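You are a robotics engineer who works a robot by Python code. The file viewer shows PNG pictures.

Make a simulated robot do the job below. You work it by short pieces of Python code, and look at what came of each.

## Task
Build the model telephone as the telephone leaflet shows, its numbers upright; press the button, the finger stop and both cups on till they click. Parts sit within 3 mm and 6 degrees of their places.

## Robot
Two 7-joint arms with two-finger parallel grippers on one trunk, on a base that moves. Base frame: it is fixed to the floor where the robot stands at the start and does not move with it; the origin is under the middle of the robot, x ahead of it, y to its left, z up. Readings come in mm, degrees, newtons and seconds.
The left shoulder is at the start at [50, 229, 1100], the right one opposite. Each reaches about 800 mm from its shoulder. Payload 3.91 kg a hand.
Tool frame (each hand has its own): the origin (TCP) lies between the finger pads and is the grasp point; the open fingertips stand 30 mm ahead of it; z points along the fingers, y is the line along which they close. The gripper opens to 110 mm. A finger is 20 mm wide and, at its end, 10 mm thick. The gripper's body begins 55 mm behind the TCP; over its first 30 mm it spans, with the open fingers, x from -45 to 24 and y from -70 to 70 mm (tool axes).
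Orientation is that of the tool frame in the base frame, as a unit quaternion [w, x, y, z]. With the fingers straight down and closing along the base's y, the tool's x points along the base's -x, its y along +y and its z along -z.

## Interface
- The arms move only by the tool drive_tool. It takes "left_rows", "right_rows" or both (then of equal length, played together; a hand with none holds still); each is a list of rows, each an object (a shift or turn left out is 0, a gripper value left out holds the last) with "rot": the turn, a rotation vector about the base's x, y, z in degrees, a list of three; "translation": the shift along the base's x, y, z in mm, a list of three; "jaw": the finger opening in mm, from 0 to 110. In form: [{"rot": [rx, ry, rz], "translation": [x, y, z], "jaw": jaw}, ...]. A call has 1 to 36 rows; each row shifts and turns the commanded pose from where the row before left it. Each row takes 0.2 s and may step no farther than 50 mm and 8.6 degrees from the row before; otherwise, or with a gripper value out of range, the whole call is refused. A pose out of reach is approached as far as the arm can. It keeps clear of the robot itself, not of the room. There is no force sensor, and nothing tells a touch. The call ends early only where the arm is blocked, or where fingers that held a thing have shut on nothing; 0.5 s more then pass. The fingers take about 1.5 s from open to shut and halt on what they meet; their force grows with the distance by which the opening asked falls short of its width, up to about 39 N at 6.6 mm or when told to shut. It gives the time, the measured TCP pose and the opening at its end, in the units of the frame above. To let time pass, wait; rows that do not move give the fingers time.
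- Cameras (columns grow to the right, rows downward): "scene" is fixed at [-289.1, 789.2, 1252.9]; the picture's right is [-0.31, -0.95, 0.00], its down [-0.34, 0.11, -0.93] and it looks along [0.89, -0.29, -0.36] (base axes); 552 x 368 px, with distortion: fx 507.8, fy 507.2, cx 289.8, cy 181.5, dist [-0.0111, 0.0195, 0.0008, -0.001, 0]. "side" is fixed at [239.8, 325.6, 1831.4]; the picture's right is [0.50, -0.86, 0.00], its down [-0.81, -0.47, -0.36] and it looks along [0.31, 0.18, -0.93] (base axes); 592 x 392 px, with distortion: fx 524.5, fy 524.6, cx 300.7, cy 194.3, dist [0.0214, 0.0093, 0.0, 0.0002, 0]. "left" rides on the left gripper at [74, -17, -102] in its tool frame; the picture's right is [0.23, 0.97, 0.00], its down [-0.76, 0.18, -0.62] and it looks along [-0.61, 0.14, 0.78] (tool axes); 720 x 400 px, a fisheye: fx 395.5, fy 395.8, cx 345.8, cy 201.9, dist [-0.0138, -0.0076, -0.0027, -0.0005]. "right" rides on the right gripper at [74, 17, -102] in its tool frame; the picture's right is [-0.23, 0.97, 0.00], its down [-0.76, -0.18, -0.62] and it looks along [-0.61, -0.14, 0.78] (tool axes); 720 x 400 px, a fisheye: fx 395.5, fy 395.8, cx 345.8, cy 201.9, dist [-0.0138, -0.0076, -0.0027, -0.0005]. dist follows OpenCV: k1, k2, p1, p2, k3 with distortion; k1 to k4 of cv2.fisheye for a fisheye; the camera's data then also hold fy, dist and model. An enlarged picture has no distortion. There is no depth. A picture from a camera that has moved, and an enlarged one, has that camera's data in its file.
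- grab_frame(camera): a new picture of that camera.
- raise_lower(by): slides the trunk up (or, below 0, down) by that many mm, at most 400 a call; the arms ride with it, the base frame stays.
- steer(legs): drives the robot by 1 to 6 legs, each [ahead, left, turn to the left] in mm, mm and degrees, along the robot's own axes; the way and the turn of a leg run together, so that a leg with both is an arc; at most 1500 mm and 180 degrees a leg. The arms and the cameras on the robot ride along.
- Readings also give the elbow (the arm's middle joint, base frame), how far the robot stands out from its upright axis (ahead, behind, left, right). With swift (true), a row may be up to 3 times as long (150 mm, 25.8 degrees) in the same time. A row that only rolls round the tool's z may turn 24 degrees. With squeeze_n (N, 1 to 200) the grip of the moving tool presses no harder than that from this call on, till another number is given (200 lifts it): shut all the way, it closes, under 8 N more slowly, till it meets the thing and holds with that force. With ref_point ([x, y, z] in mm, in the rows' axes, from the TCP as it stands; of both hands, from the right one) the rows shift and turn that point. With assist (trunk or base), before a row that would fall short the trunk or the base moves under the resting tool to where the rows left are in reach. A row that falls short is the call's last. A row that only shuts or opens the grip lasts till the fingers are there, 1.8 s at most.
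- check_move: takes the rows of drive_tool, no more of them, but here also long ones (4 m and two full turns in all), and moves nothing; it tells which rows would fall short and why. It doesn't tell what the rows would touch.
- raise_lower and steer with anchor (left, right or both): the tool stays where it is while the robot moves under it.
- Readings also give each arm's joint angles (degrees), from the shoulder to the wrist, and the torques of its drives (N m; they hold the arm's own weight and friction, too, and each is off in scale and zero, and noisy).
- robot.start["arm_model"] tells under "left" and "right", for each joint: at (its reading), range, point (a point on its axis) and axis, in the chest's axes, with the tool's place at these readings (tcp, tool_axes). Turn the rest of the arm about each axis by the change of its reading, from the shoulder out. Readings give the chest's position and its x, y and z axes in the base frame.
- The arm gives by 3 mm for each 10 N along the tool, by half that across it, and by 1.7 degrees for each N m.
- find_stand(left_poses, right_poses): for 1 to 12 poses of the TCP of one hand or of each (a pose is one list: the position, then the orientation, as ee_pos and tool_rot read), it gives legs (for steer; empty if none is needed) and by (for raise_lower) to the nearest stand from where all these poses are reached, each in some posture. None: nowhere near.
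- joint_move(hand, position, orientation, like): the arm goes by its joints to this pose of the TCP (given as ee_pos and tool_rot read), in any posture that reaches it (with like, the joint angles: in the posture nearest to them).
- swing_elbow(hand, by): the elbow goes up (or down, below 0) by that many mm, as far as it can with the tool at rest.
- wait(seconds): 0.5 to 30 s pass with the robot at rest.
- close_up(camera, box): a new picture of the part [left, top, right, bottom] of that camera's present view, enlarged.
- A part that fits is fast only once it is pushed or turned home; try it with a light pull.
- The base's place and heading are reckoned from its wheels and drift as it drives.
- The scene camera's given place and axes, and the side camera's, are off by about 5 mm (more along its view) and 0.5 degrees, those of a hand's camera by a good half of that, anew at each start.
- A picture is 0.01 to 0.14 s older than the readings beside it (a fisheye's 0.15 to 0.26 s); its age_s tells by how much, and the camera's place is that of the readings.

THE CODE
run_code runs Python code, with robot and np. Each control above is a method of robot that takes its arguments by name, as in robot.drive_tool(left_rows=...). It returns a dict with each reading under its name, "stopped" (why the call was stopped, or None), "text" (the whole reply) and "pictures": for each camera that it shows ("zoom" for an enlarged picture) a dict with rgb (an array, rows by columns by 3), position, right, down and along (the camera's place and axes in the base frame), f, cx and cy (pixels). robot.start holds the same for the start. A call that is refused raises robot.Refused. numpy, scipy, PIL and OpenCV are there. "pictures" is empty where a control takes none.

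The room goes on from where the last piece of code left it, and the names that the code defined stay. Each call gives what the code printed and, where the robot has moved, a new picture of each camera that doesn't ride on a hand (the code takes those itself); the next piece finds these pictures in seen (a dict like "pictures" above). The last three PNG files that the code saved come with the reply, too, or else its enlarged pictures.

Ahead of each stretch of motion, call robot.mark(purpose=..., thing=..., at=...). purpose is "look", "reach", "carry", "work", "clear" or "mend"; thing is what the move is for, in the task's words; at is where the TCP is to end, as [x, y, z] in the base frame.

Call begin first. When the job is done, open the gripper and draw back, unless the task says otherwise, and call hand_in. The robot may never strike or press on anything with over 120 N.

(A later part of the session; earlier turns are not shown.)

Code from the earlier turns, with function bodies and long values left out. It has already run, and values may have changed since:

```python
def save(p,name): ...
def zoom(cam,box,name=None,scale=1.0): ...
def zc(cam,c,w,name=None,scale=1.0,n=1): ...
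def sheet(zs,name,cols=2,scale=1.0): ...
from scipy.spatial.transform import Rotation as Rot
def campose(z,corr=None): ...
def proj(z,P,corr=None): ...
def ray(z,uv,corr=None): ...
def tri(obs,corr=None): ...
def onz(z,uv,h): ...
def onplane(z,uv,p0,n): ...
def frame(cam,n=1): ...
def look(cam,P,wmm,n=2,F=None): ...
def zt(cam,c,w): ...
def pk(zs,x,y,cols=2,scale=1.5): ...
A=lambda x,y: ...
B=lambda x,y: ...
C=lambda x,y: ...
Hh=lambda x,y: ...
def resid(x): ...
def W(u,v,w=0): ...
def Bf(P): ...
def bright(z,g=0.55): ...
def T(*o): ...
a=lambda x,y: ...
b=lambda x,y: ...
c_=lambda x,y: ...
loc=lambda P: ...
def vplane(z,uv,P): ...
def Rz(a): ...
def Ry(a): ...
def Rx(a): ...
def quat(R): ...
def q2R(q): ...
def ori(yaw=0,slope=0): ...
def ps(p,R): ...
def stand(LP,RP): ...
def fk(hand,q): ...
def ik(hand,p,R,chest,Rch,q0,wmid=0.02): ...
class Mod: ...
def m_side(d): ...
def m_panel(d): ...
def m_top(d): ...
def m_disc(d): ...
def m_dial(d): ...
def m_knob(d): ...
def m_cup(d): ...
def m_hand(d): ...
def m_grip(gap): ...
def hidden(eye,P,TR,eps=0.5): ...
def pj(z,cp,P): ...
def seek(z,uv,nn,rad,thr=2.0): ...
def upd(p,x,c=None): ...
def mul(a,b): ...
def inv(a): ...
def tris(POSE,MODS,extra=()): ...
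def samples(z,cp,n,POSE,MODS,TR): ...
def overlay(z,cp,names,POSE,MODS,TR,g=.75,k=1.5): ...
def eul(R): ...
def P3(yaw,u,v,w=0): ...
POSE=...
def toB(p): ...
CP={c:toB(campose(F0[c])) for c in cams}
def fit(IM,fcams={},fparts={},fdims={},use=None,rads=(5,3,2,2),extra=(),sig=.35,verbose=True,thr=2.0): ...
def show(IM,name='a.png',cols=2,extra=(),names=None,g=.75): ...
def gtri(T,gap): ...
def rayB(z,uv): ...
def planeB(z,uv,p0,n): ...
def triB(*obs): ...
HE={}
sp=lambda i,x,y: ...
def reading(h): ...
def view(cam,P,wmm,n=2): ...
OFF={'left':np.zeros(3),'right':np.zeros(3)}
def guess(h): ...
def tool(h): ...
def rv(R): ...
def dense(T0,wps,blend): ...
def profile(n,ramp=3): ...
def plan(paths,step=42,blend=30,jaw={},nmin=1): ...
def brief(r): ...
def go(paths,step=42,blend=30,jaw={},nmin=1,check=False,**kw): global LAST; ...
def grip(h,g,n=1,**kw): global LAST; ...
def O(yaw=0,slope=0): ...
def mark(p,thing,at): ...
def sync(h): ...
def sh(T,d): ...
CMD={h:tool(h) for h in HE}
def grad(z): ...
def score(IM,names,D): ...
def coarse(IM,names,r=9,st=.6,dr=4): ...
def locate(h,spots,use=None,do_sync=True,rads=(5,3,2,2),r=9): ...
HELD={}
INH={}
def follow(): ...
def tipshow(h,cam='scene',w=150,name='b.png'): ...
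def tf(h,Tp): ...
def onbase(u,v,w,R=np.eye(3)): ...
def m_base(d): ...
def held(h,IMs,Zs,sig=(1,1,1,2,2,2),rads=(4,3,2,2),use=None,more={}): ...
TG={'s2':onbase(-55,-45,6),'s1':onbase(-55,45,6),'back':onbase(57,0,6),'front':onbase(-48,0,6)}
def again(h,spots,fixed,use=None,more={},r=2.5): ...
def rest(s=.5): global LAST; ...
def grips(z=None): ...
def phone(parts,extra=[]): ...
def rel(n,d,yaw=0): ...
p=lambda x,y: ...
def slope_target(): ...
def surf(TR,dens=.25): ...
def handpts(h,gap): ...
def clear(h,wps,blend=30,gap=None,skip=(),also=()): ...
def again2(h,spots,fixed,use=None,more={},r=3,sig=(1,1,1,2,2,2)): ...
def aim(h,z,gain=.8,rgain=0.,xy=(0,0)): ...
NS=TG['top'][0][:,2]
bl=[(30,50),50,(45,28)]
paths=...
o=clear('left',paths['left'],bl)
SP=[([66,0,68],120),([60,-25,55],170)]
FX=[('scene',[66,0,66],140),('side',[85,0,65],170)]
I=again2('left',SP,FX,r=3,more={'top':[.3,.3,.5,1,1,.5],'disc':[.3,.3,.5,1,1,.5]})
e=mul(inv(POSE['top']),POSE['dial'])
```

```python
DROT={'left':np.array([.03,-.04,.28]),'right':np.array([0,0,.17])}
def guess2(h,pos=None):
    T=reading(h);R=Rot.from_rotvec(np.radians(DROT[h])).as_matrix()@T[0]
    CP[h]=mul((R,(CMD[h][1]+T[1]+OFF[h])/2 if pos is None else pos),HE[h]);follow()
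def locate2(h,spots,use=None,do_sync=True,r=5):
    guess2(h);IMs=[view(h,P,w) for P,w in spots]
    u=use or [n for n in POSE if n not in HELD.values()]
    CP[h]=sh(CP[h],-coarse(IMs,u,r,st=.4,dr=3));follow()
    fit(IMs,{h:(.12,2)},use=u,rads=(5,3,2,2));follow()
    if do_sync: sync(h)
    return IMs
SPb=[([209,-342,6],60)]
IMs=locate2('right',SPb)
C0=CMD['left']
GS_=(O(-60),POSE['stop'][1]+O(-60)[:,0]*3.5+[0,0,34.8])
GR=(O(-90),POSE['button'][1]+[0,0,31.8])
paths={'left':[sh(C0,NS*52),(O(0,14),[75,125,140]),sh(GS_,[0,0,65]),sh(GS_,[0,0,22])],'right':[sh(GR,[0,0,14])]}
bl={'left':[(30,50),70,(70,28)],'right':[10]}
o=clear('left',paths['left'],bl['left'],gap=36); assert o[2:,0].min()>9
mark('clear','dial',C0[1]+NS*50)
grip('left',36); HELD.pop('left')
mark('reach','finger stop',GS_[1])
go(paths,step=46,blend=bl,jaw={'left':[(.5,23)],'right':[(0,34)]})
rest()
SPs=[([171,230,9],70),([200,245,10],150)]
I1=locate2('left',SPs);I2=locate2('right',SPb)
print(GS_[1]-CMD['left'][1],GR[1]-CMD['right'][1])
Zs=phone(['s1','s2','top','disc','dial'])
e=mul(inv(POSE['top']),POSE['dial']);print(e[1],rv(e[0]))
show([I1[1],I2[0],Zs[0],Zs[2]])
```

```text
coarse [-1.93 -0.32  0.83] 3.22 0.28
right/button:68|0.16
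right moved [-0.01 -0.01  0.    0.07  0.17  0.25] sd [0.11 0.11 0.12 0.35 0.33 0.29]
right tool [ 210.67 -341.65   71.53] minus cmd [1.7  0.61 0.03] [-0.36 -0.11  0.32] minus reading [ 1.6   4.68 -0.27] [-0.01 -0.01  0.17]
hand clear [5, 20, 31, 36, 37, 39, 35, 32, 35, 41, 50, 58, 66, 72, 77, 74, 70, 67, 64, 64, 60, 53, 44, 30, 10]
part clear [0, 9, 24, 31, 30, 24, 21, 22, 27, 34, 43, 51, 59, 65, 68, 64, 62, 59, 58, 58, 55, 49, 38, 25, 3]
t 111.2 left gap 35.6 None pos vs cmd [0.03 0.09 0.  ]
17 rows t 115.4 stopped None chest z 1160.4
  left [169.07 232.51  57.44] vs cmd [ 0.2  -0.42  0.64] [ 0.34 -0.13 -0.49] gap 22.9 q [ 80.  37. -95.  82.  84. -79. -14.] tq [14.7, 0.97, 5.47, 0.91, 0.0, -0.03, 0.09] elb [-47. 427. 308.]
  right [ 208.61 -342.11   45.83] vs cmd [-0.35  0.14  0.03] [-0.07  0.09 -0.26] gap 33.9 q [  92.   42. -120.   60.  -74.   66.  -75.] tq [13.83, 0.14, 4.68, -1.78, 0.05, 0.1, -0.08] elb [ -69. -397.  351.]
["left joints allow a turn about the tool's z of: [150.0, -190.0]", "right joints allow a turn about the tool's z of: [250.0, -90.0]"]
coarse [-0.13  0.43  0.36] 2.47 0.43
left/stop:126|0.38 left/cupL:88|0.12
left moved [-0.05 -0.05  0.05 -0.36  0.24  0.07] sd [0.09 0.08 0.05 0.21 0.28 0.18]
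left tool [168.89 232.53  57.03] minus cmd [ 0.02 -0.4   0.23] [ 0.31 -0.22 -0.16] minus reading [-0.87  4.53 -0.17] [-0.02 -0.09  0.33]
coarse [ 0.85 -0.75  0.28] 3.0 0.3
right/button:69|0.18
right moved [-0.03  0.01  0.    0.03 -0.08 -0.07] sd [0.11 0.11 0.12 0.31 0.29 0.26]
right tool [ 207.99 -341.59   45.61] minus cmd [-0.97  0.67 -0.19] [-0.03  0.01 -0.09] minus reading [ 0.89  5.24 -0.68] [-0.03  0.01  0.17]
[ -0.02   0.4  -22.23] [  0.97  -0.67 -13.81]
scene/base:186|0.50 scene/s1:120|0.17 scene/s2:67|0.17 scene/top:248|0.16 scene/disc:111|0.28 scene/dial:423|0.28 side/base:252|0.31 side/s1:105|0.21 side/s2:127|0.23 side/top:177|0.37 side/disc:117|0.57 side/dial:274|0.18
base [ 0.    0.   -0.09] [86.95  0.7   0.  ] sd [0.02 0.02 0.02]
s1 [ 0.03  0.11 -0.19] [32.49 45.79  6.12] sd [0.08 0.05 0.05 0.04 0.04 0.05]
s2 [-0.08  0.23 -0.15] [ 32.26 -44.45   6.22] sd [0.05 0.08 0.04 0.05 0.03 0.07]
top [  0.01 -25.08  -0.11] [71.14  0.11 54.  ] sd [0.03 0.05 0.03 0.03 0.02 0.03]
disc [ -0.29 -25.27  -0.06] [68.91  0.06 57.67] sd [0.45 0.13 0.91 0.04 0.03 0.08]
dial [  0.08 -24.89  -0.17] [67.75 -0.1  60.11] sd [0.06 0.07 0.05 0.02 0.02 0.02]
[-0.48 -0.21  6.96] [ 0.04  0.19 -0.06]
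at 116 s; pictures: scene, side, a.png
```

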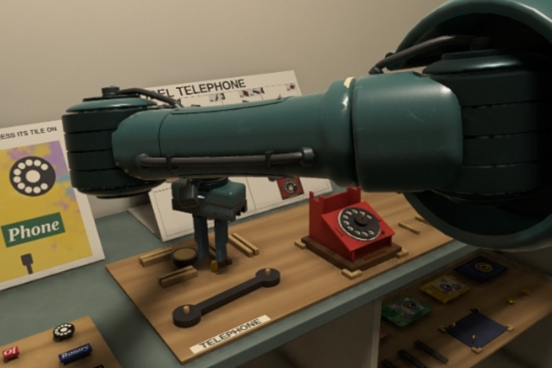

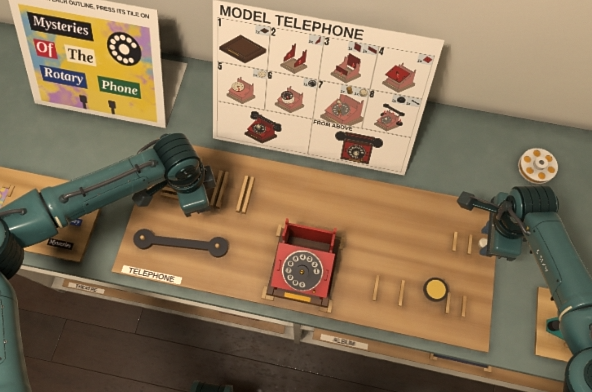

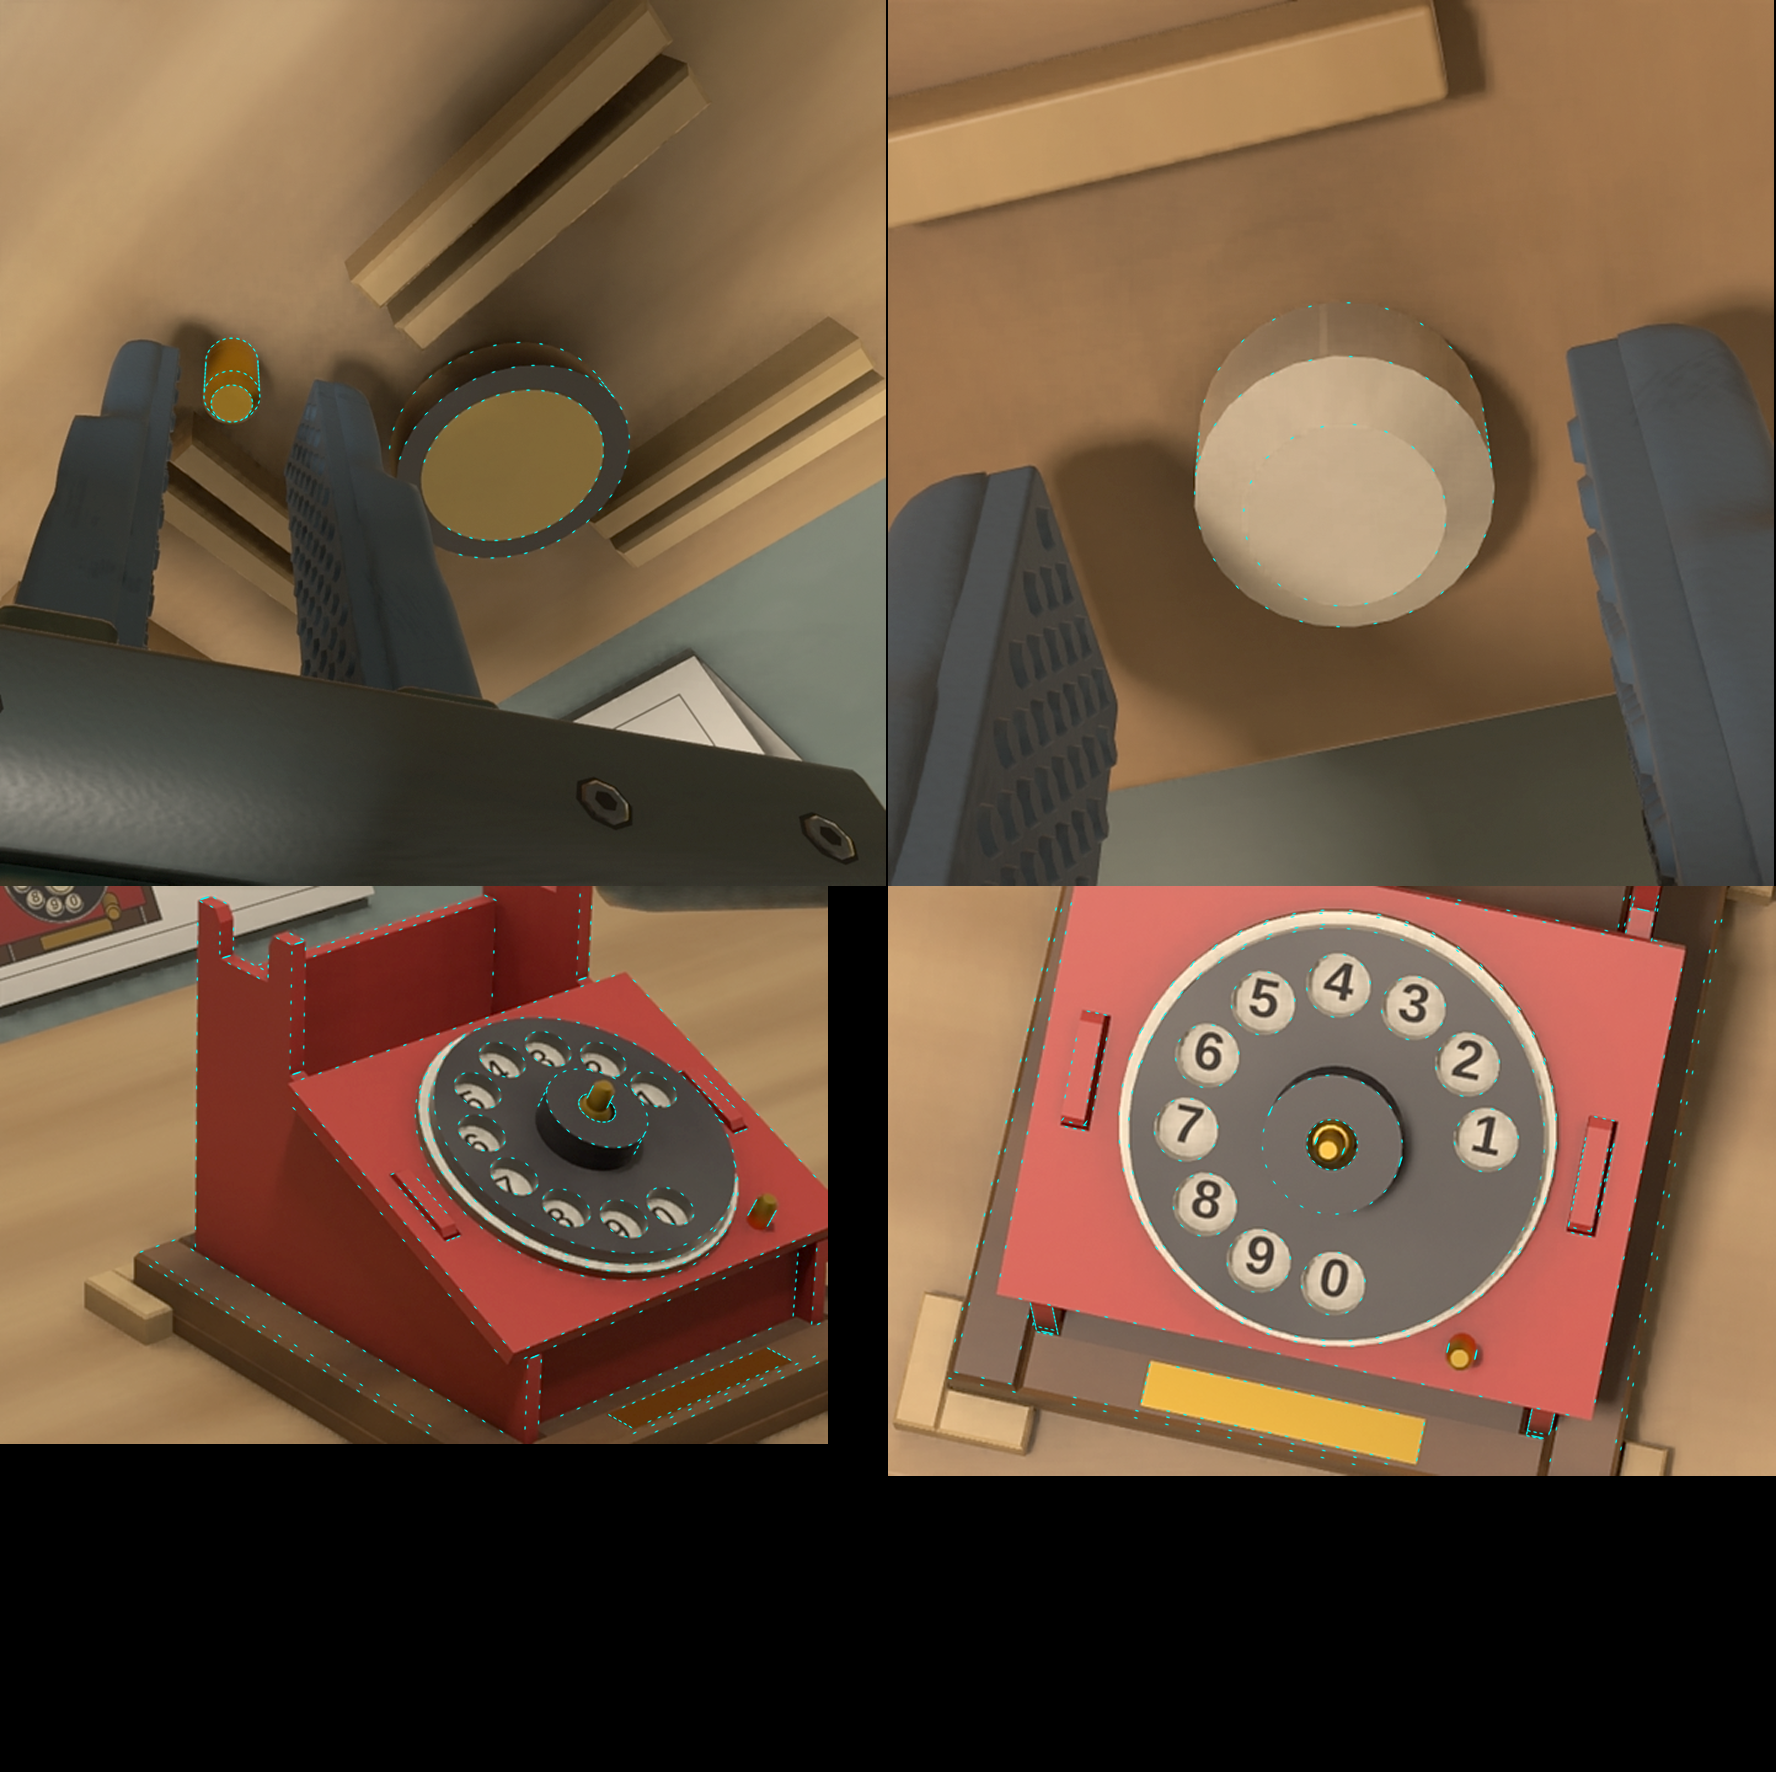

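```python
p=lambda x,y,h:planeB(I1[1],((x+.5)/1.23-.5,(y+.5)/1.23-.5),[0,0,h],[0,0,1])
print('rail corners',p(193,414,0),p(190,443,11),p(345,265,0),p(353,284,11),p(423,348,11),p(590,522,11),p(634,566,11))
o=clear('left',[GS_],gap=23,skip=['stop']); assert o[:,0].min()>3
mark('reach','button and finger stop',GR[1])
go({'left':[GS_],'right':[sh(GR,[-.2,.2,0])]},step=9,jaw={'left':[(0,20)],'right':[(0,30)]})
LAST=robot.drive_tool(left_rows=[dict(jaw=0)],right_rows=[dict(jaw=0)],squeeze_n=200);brief(LAST)
def inhand(h,n,spots):
    guess2(h);IMs=[view(h,*s) for s in spots]
    CP[h]=sh(CP[h],-coarse(IMs,[n],3,st=.3,dr=2))
    fit(IMs,{h:(.1,1.5)},use=[n],rads=(5,3,2,2));sync(h)
    HELD[h]=n;INH[h]=mul(inv(tool(h)),POSE[n]);print(n,'in tool',INH[h][1],INH[h][0][:,2]);return IMs
I1=inhand('left','stop',[([171,230,9],45)]);I2=inhand('right','button',SPb)
P=mul(POSE['top'],(np.eye(3),np.array([0,0,20.])))[1]
zz=view('scene',P,60,n=4);sheet([bright(zz,.7)],'b.png',1,2)
show(I1+I2)
```

```text
rail corners [172.9  215.08   0.  ] [173.25 214.34  11.  ] [172.76 260.15   0.  ] [172.71 260.58  11.  ] [192.17 261.45  11.  ] [253.02 260.72  11.  ] [271.99 260.78  11.  ]
hand clear [16, 16, 15, 15, 14, 13, 12, 12, 11, 10, 10, 9, 9, 8, 8, 8, 8, 8, 8, 8, 8, 7, 6, 5, 4]
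4 rows t 117.1 stopped None chest z 1160.4
  left [169.34 232.59  34.83] vs cmd [ 0.46 -0.34  0.03] [-0.1   0.23 -0.49] gap 19.8 q [ 78.  37. -95.  80.  83. -77. -15.] tq [13.72, 0.02, 4.98, 0.37, -0.05, 0.06, 0.02] elb [-48. 421. 298.]
  right [ 209.54 -342.64   31.51] vs cmd [ 0.78 -0.58 -0.29] [ 0.17  0.55 -0.26] gap 30.0 q [  90.   40. -119.   58.  -73.   66.  -77.] tq [13.96, -0.1, 4.52, -1.5, 0.01, 0.0, -0.03] elb [ -63. -392.  344.]
["left joints allow a turn about the tool's z of: [150.0, -190.0]", "right joints allow a turn about the tool's z of: [250.0, -90.0]"]
t 117.8 stopped None chest z 1160.4
  left [169.24 232.3   34.33] vs cmd [ 0.36 -0.63 -0.47] [-0.02  0.16 -0.12] gap 9.9 q [ 78.  37. -95.  80.  82. -77. -15.] tq [14.1, 0.34, 5.16, 0.26, 0.04, -0.07, 0.03] elb [-48. 421. 298.]
  right [ 209.38 -342.8    31.71] vs cmd [ 0.62 -0.74 -0.09] [ 0.53  0.24 -0.26] gap 19.3 q [  90.   41. -119.   58.  -73.   65.  -77.] tq [13.22, 0.02, 4.57, -1.55, 0.04, 0.07, -0.07] elb [ -62. -394.  340.]
["left joints allow a turn about the tool's z of: [150.0, -190.0]", "right joints allow a turn about the tool's z of: [250.0, -90.0]"]
coarse [-0.91  0.54  1.72] 2.55 0.21
left/stop:38|0.67
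left moved [ 0.03 -0.03 -0.    0.14 -0.36 -0.51] sd [0.09 0.09 0.1  0.35 0.34 0.52]
left tool [170.16 231.78  32.33] minus cmd [ 1.29 -1.15 -2.47] [0.05 0.09 0.15] minus reading [ 0.05  4.01 -2.16] [ 0.06 -0.07  0.28]
stop in tool [-1.91 -0.51 32.33] [ 0. -0. -1.]
coarse [-0.17 -0.75 -0.16] 2.39 0.29
right/button:46|0.12
right moved [-0.02  0.01 -0.   -0.12 -0.09 -0.29] sd [0.09 0.1  0.1  0.25 0.24 0.28]
right tool [ 209.09 -341.8    31.65] minus cmd [ 0.33  0.25 -0.15] [ 0.51  0.25 -0.09] minus reading [ 0.6   6.24 -0.74] [-0.02  0.01  0.17]
button in tool [-0.74  0.01 31.65] [ 0.01 -0.   -1.  ]
at 118 s; pictures: scene, side, b.png, a.png
```

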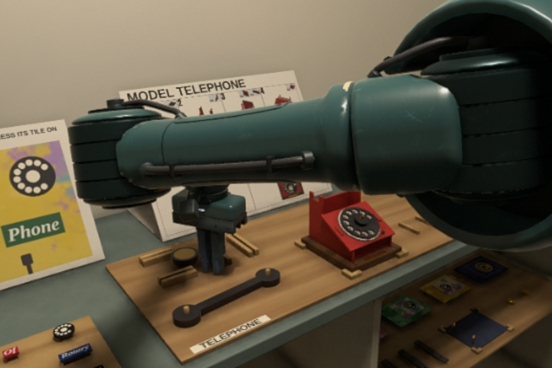

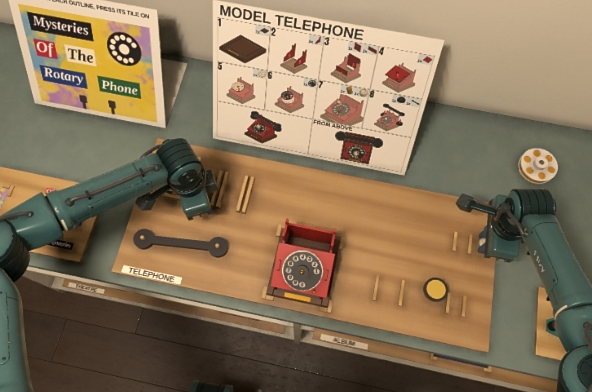

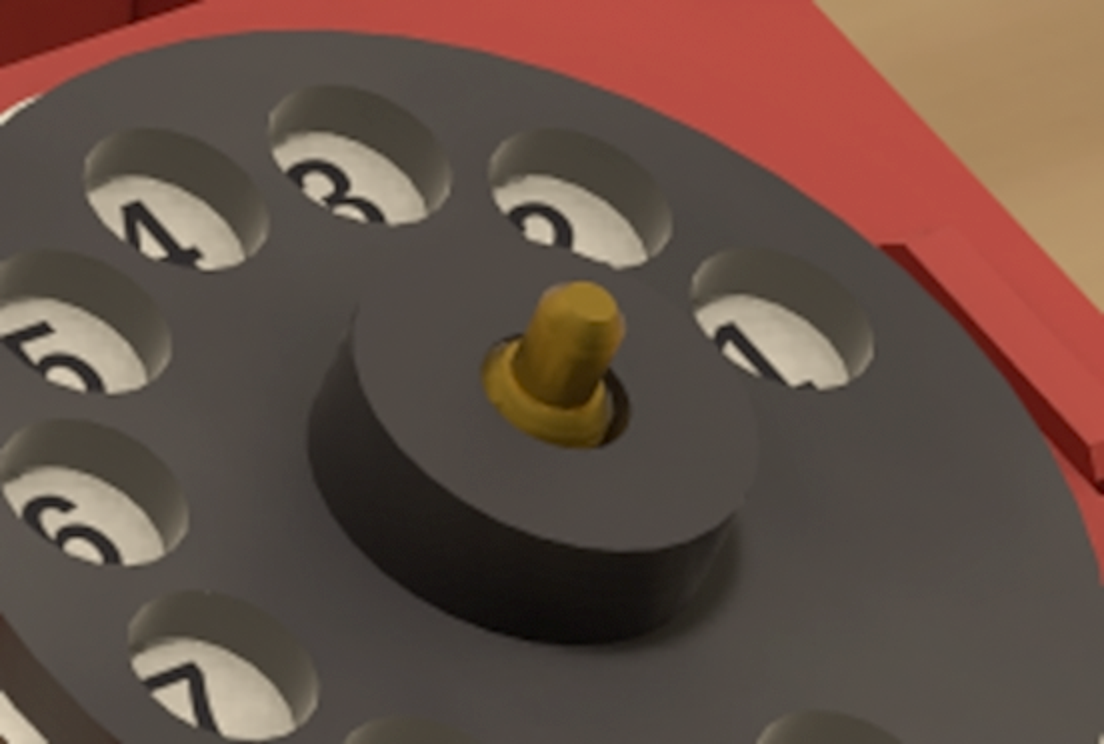

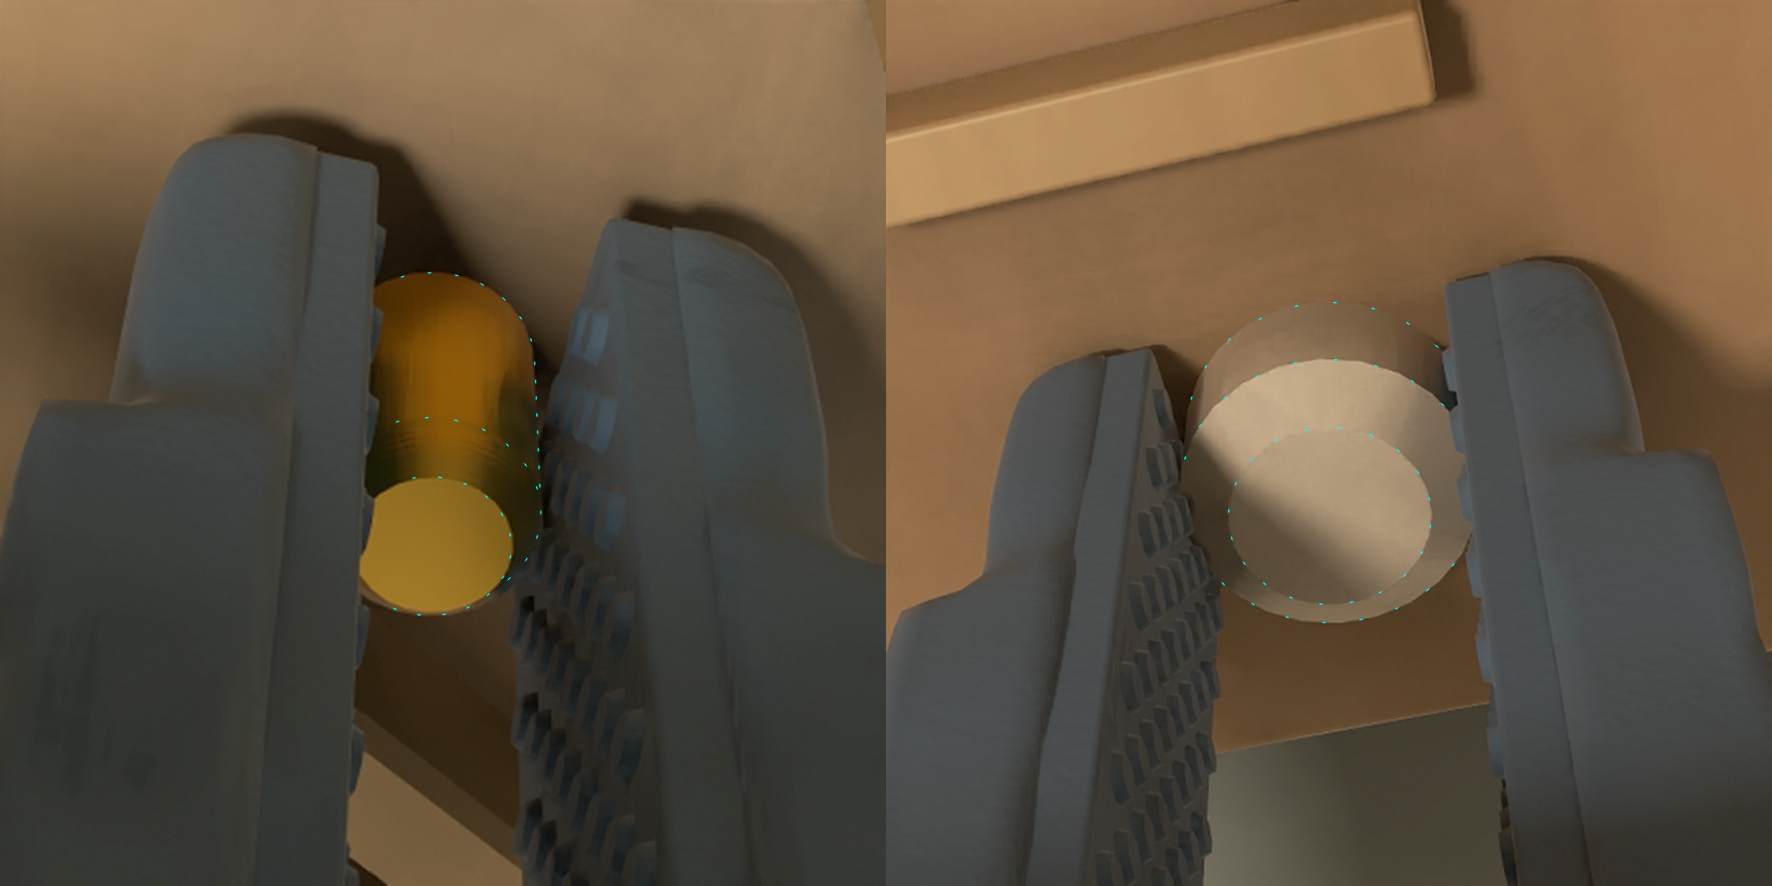

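```python
guess2('left',GS_[1]);IMs=I1+[view('left',[215,255,15],110)]
CP['left']=sh(CP['left'],-coarse(IMs[1:],['cupL'],3,st=.3,dr=2))
POSE['stop']=P3(0,170.63,229.9)
fit(IMs,{'left':(.1,1.5)},{'stop':[0,0,0,.5,.5,0]},use=['stop','cupL'],rads=(6,3,2,2));sync('left')
INH['left']=mul(inv(tool('left')),POSE['stop']);print(INH['left'][1])
def ontop(x,y,z,R=np.eye(3)): return mul(POSE['top'],(R,np.array([x,y,z],float)))
TG['button']=ontop(0,0,19.4)
paths={'right':[sh(CMD['right'],[0,0,55]),tf('right',(Ry(-14),np.array([85,-140,108.]))),tf('right',rel('button',[0,-5,46])),tf('right',rel('button',[0,0,12]))],
       'left':[sh(CMD['left'],[0,0,60]),(O(-20,6),[135,235,150])]}
bl={'right':[(28,70),80,(60,22)],'left':[30]}
o=clear('right',paths['right'],bl['right']); assert o[1:-1].min()>12
mark('carry','button',tf('right',TG['button'])[1])
go(paths,step=42,blend=bl)
rest()
SP=[([58,0,82],50),([68,5,62],130)];FX=[('scene',[60,0,76],90),('side',[85,0,75],170)]
KS=(.15,.15,.01,1.5,1.5,1.5)
I=again2('right',SP,FX,r=4,sig=KS)
show(I)
```

```text
coarse [-0.5  -0.43 -0.99] 3.04 0.55
left/stop:62|0.53 left/cupL:98|0.13
stop [0. 0. 0.] [171.44 230.21   0.  ] sd [0.08 0.1 ]
left moved [-0.02 -0.06 -0.    0.1   0.09 -0.37] sd [0.08 0.08 0.1  0.16 0.24 0.22]
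left tool [169.57 233.41  35.49] minus cmd [-0.6   1.63  3.16] [-0.06 -0.03 -0.  ] minus reading [-0.55  5.64  1.  ] [ 0.01 -0.1   0.28]
[-3.72  0.05 35.49]
hand clear [1, 20, 35, 45, 54, 62, 67, 61, 60, 61, 65, 70, 79, 91, 97, 81, 64, 51, 40, 37, 43, 37, 33, 26, 11]
part clear [0, 19, 34, 44, 53, 61, 67, 66, 63, 64, 67, 73, 82, 93, 97, 82, 69, 59, 50, 46, 45, 36, 30, 23, 7]
14 rows t 121.0 stopped None chest z 1160.3
  left [134.47 236.07 151.79] vs cmd [-0.53  1.07  1.79] [-0.51 -0.01 -0.28] gap 9.9 q [ 88.  46. -89. 100.  84. -85.  35.] tq [12.94, 0.01, 5.76, -0.12, -0.03, 0.05, 0.0] elb [-74. 465. 344.]
  right [ 45.19   2.18 110.75] vs cmd [ 0.66  1.57 -0.41] [-0.16 -0.12 -0.28] gap 19.3 q [ 106.   15. -119.  119. -115.   68.   21.] tq [10.5, 1.05, 5.34, -0.59, -0.4, 0.12, -0.1] elb [ -14. -268.  426.]
["left joints allow a turn about the tool's z of: [200.0, -140.0]", "right joints allow a turn about the tool's z of: [190.0, -210.0]"]
coarse [-1.02 -0.64  0.64] 3.11 0.47
coarse [-0.67  0.36  0.17] 3.1 1.48
right/s2:59|0.28 right/top:97|0.19 right/dial:195|0.28 right/button:92|0.21 right/base:78|0.34 right/s1:24|0.31 right/back:10|0.33 right/disc:51|0.29 scene/s1:9|0.50 scene/s2:4|0.30 scene/back:2|0.18 scene/top:36|0.56 scene/disc:28|0.35 scene/dial:136|0.65 scene/button:34|0.81 side/base:106|0.47 side/s1:46|0.15 side/s2:59|0.21 side/back:27|0.80 side/top:32|0.12
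button [  0.09 -25.05  -0.27] [57.46 -0.93 82.66] sd [0.13 0.13 0.01 0.05 0.06 0.07]
right moved [ 0.06 -0.03  0.03 -0.15 -0.17  0.08] sd [0.03 0.03 0.02 0.11 0.1  0.07]
right tool [ 44.23  -0.46 111.31] minus cmd [-0.29 -1.07  0.14] [-0.02  0.02 -0.1 ] minus reading [-0.26  3.88 -0.39] [0.07 0.09 0.07]
tool in part [ 0.14  0.45 31.56] [  0.15   0.54 -90.02]
part in target [-0.23 -1.06 12.35] [ 0.01  0.03 -0.15]
at 122 s; pictures: scene, side, a.png
```

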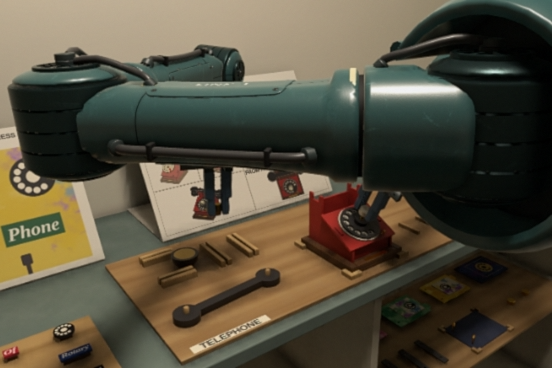

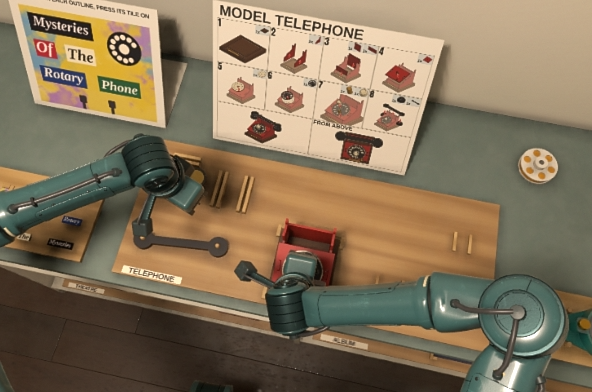

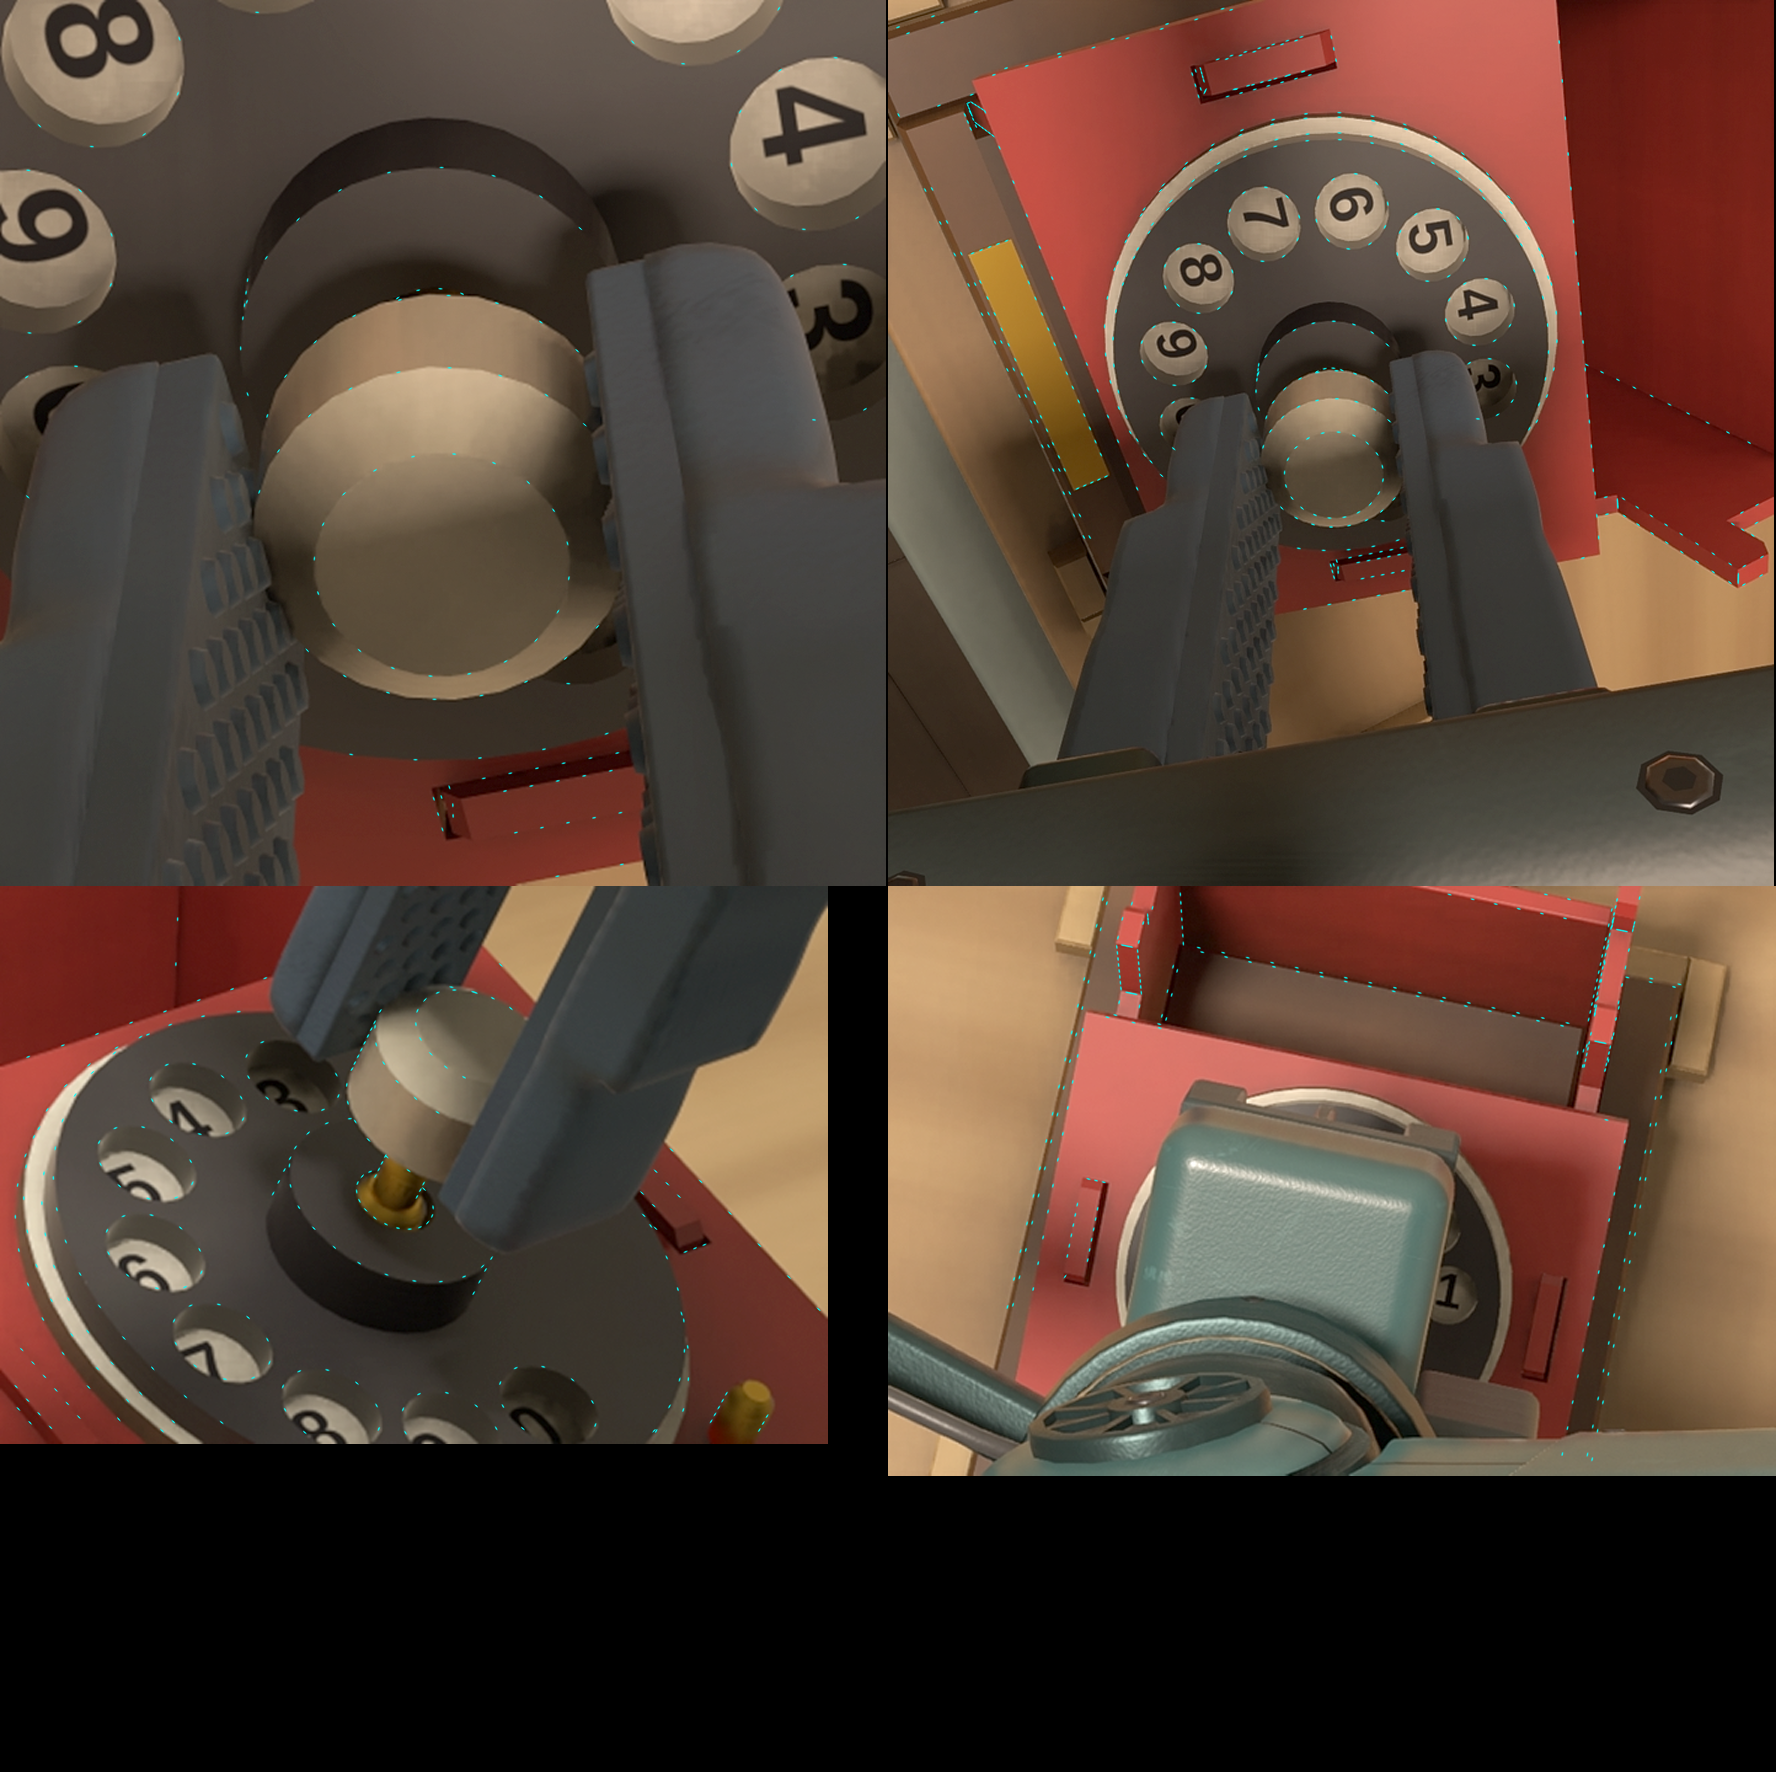

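```python
import inspect
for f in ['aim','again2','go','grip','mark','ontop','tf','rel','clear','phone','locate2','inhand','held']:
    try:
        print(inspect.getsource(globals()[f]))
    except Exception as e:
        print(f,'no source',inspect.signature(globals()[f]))
print(HELD.keys(), {k:np.round(v[1],2) for k,v in CMD.items()})
```

```text
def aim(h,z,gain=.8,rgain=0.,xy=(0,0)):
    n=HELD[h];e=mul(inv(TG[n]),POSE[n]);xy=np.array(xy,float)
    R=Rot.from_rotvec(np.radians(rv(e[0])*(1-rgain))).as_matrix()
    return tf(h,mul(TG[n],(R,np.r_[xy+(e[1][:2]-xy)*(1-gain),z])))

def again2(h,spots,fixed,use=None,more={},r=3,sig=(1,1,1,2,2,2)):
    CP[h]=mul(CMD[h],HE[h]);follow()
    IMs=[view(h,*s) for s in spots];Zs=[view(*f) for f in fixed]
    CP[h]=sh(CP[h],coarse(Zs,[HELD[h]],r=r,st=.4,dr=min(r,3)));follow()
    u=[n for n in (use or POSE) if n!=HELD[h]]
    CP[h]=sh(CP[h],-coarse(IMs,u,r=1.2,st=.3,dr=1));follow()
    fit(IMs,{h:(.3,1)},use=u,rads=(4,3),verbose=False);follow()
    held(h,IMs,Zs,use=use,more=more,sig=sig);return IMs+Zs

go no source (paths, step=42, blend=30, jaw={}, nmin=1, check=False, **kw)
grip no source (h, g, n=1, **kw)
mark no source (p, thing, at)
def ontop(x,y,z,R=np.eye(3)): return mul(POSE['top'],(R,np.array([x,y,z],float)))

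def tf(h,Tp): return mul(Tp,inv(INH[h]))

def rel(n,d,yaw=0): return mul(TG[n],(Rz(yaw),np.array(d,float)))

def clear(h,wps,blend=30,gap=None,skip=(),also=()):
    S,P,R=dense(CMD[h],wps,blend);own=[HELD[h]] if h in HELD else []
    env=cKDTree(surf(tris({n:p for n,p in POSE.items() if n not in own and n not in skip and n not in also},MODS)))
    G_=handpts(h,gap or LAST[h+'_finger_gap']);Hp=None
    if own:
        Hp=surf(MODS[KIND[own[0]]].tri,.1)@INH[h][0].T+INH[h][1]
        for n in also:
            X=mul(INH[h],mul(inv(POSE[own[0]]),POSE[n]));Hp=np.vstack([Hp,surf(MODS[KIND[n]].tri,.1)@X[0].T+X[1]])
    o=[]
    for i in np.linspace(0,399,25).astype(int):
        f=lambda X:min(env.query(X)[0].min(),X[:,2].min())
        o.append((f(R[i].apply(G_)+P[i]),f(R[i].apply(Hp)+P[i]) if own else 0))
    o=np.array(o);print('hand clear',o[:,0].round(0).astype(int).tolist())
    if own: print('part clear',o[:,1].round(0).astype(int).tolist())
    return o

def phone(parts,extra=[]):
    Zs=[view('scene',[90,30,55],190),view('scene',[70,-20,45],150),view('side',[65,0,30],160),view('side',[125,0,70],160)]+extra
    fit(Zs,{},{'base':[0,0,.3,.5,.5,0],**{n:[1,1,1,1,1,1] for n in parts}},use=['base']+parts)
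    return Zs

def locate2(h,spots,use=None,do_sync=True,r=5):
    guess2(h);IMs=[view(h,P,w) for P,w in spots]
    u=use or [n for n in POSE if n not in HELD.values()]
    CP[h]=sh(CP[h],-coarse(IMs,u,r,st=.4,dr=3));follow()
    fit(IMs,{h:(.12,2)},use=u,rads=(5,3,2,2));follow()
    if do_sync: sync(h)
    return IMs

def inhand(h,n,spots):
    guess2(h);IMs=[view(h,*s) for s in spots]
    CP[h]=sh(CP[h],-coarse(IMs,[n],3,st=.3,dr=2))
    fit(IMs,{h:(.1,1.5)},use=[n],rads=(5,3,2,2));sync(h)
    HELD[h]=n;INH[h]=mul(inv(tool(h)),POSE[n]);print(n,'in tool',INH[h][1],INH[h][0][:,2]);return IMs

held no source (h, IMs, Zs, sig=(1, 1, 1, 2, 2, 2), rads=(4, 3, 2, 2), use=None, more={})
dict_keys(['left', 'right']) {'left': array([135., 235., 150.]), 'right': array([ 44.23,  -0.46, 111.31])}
at 122 s; pictures: none, as the robot has not moved
```

```python
p=aim('right',7.8,.8)
mark('carry','button',p[1])
go({'right':[p]})
rest(); I=again2('right',SP,FX,r=2,sig=KS)
show(I,'a',2)
```

```text
1 rows t 122.1 stopped None chest z 1160.3
  left [134.57 236.04 151.69] vs cmd [-0.43  1.04  1.69] [-0.47  0.1  -0.4 ] gap 9.9 q [ 88.  46. -89. 100.  84. -85.  34.] tq [12.78, -0.03, 5.73, 0.26, -0.06, 0.04, 0.07] elb [-74. 465. 344.]
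  right [ 45.75  -0.03 108.31] vs cmd [-0.58 -0.41  1.04] [-0.14 -0.14 -0.18] gap 19.3 q [ 105.   15. -119.  119. -115.   68.   21.] tq [10.28, 0.28, 5.3, -0.86, -0.43, 0.15, -0.05] elb [ -12. -267.  422.]
["right joints allow a turn about the tool's z of: [190.0, -210.0]"]
coarse [ 0.81 -1.36 -0.24] 3.16 0.68
coarse [ 0.96 -0.92 -0.36] 3.07 1.33
right/s2:54|0.24 right/top:94|0.15 right/dial:182|0.24 right/button:92|0.20 right/base:81|0.30 right/s1:23|0.28 right/back:10|0.42 right/disc:50|0.27 scene/s1:6|0.57 scene/s2:5|0.35 scene/back:2|0.10 scene/top:30|0.56 scene/disc:28|0.35 scene/dial:125|0.63 scene/button:34|0.48 side/base:103|0.46 side/s1:45|0.15 side/s2:58|0.22 side/back:27|0.80 side/top:31|0.15
button [  0.16 -25.07  -0.33] [59.45 -0.48 78.83] sd [0.13 0.13 0.01 0.05 0.05 0.07]
right moved [ 0.04 -0.03  0.03 -0.15 -0.13  0.06] sd [0.03 0.03 0.02 0.11 0.1  0.07]
right tool [ 46.17  -0.   107.51] minus cmd [-0.16 -0.38  0.24] [ 0.   -0.03 -0.  ] minus reading [ 0.35  3.84 -1.08] [0.15 0.11 0.18]
tool in part [ 0.12  0.49 31.6 ] [  0.12   0.49 -89.97]
part in target [-0.06 -0.61  8.04] [ 0.06  0.01 -0.21]
Traceback (most recent call last):
  File "code71", line 5, in <module>
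    show(I,'a',2)
    ~~~~^^^^^^^^^
  File "code2", line 29, in sheet
    im.save(name)
    ~~~~~~~^^^^^^
ValueError: unknown file extension:
at 123 s; pictures: scene, side, 755_zoom.png, 756_zoom.png, 757_zoom.png
```

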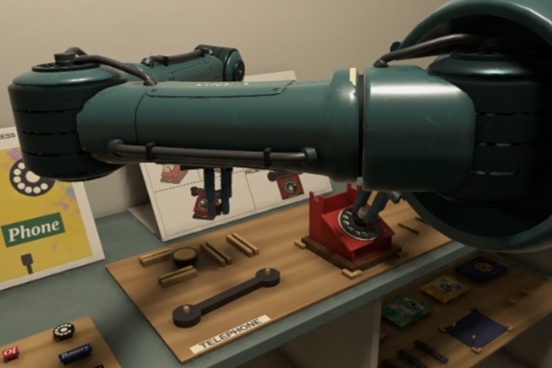

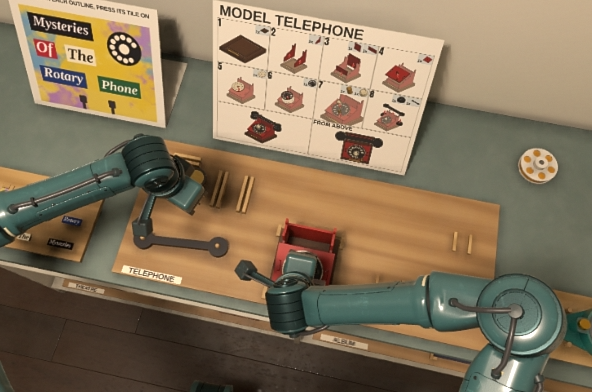

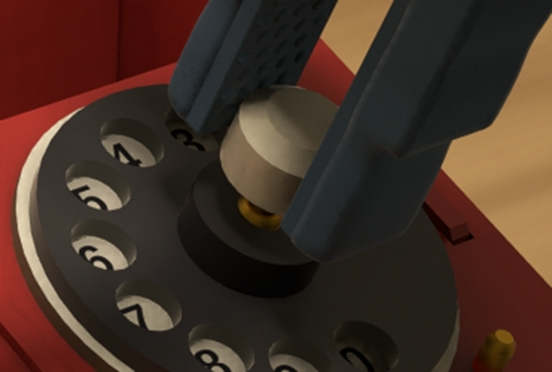

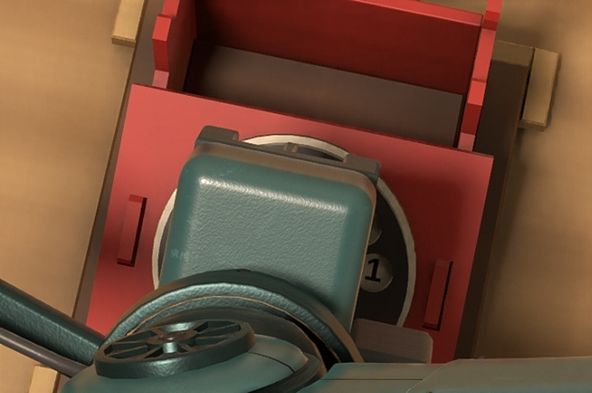

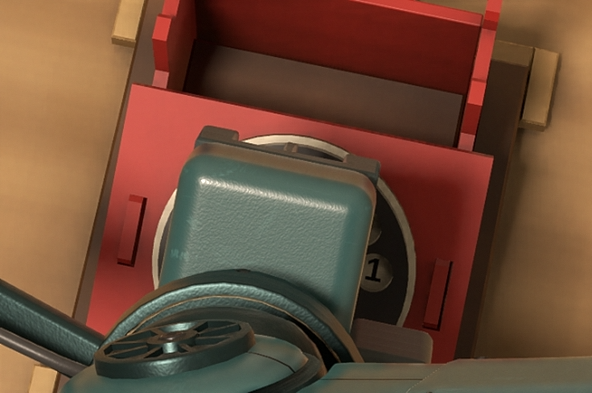

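```python
p=aim('right',4.0,.85)
mark('work','button',p[1])
go({'right':[p]})
rest(); I=again2('right',SP,FX,r=2,sig=KS)
show(I,'a.png',2)
```

```text
1 rows t 123.2 stopped None chest z 1160.3
  left [134.57 236.04 151.69] vs cmd [-0.43  1.04  1.69] [-0.47  0.1  -0.4 ] gap 9.9 q [ 88.  46. -89. 100.  84. -85.  34.] tq [12.69, 0.11, 5.73, 0.06, -0.06, 0.04, 0.04] elb [-74. 465. 344.]
  right [ 48.07  -0.64 103.41] vs cmd [ 0.13 -1.16 -0.46] [-0.15 -0.11 -0.18] gap 19.3 q [ 105.   15. -119.  118. -116.   67.   21.] tq [10.27, 0.32, 5.04, -0.8, -0.42, 0.14, -0.04] elb [ -13. -267.  420.]
["right joints allow a turn about the tool's z of: [200.0, -210.0]"]
coarse [-1.09  1.08  0.26] 3.05 0.63
coarse [-0.95  0.93  0.35] 3.03 1.27
right/s2:56|0.24 right/top:95|0.17 right/dial:179|0.25 right/button:92|0.19 right/base:86|0.24 right/s1:34|0.26 right/back:9|0.45 right/disc:50|0.28 scene/s1:7|0.55 scene/s2:5|0.29 scene/back:2|0.11 scene/top:28|0.56 scene/disc:28|0.35 scene/dial:110|0.62 scene/button:34|0.43 side/base:104|0.48 side/s1:39|0.18 side/s2:60|0.21 side/back:26|0.82 side/top:32|0.16
button [  0.25 -25.06  -0.37] [61.11  0.25 74.95] sd [0.12 0.13 0.01 0.05 0.05 0.07]
right moved [ 0.02 -0.02  0.02 -0.1  -0.07  0.03] sd [0.03 0.03 0.02 0.11 0.08 0.06]
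right tool [ 47.87   0.7  103.61] minus cmd [-0.06  0.19 -0.26] [0.   0.03 0.01] minus reading [ 0.22  5.06 -0.88] [0.15 0.14 0.19]
tool in part [ 0.14  0.5  31.57] [  0.05   0.47 -89.93]
part in target [-0.2   0.12  3.82] [ 0.12  0.02 -0.24]
at 124 s; pictures: scene, side, a.png
```

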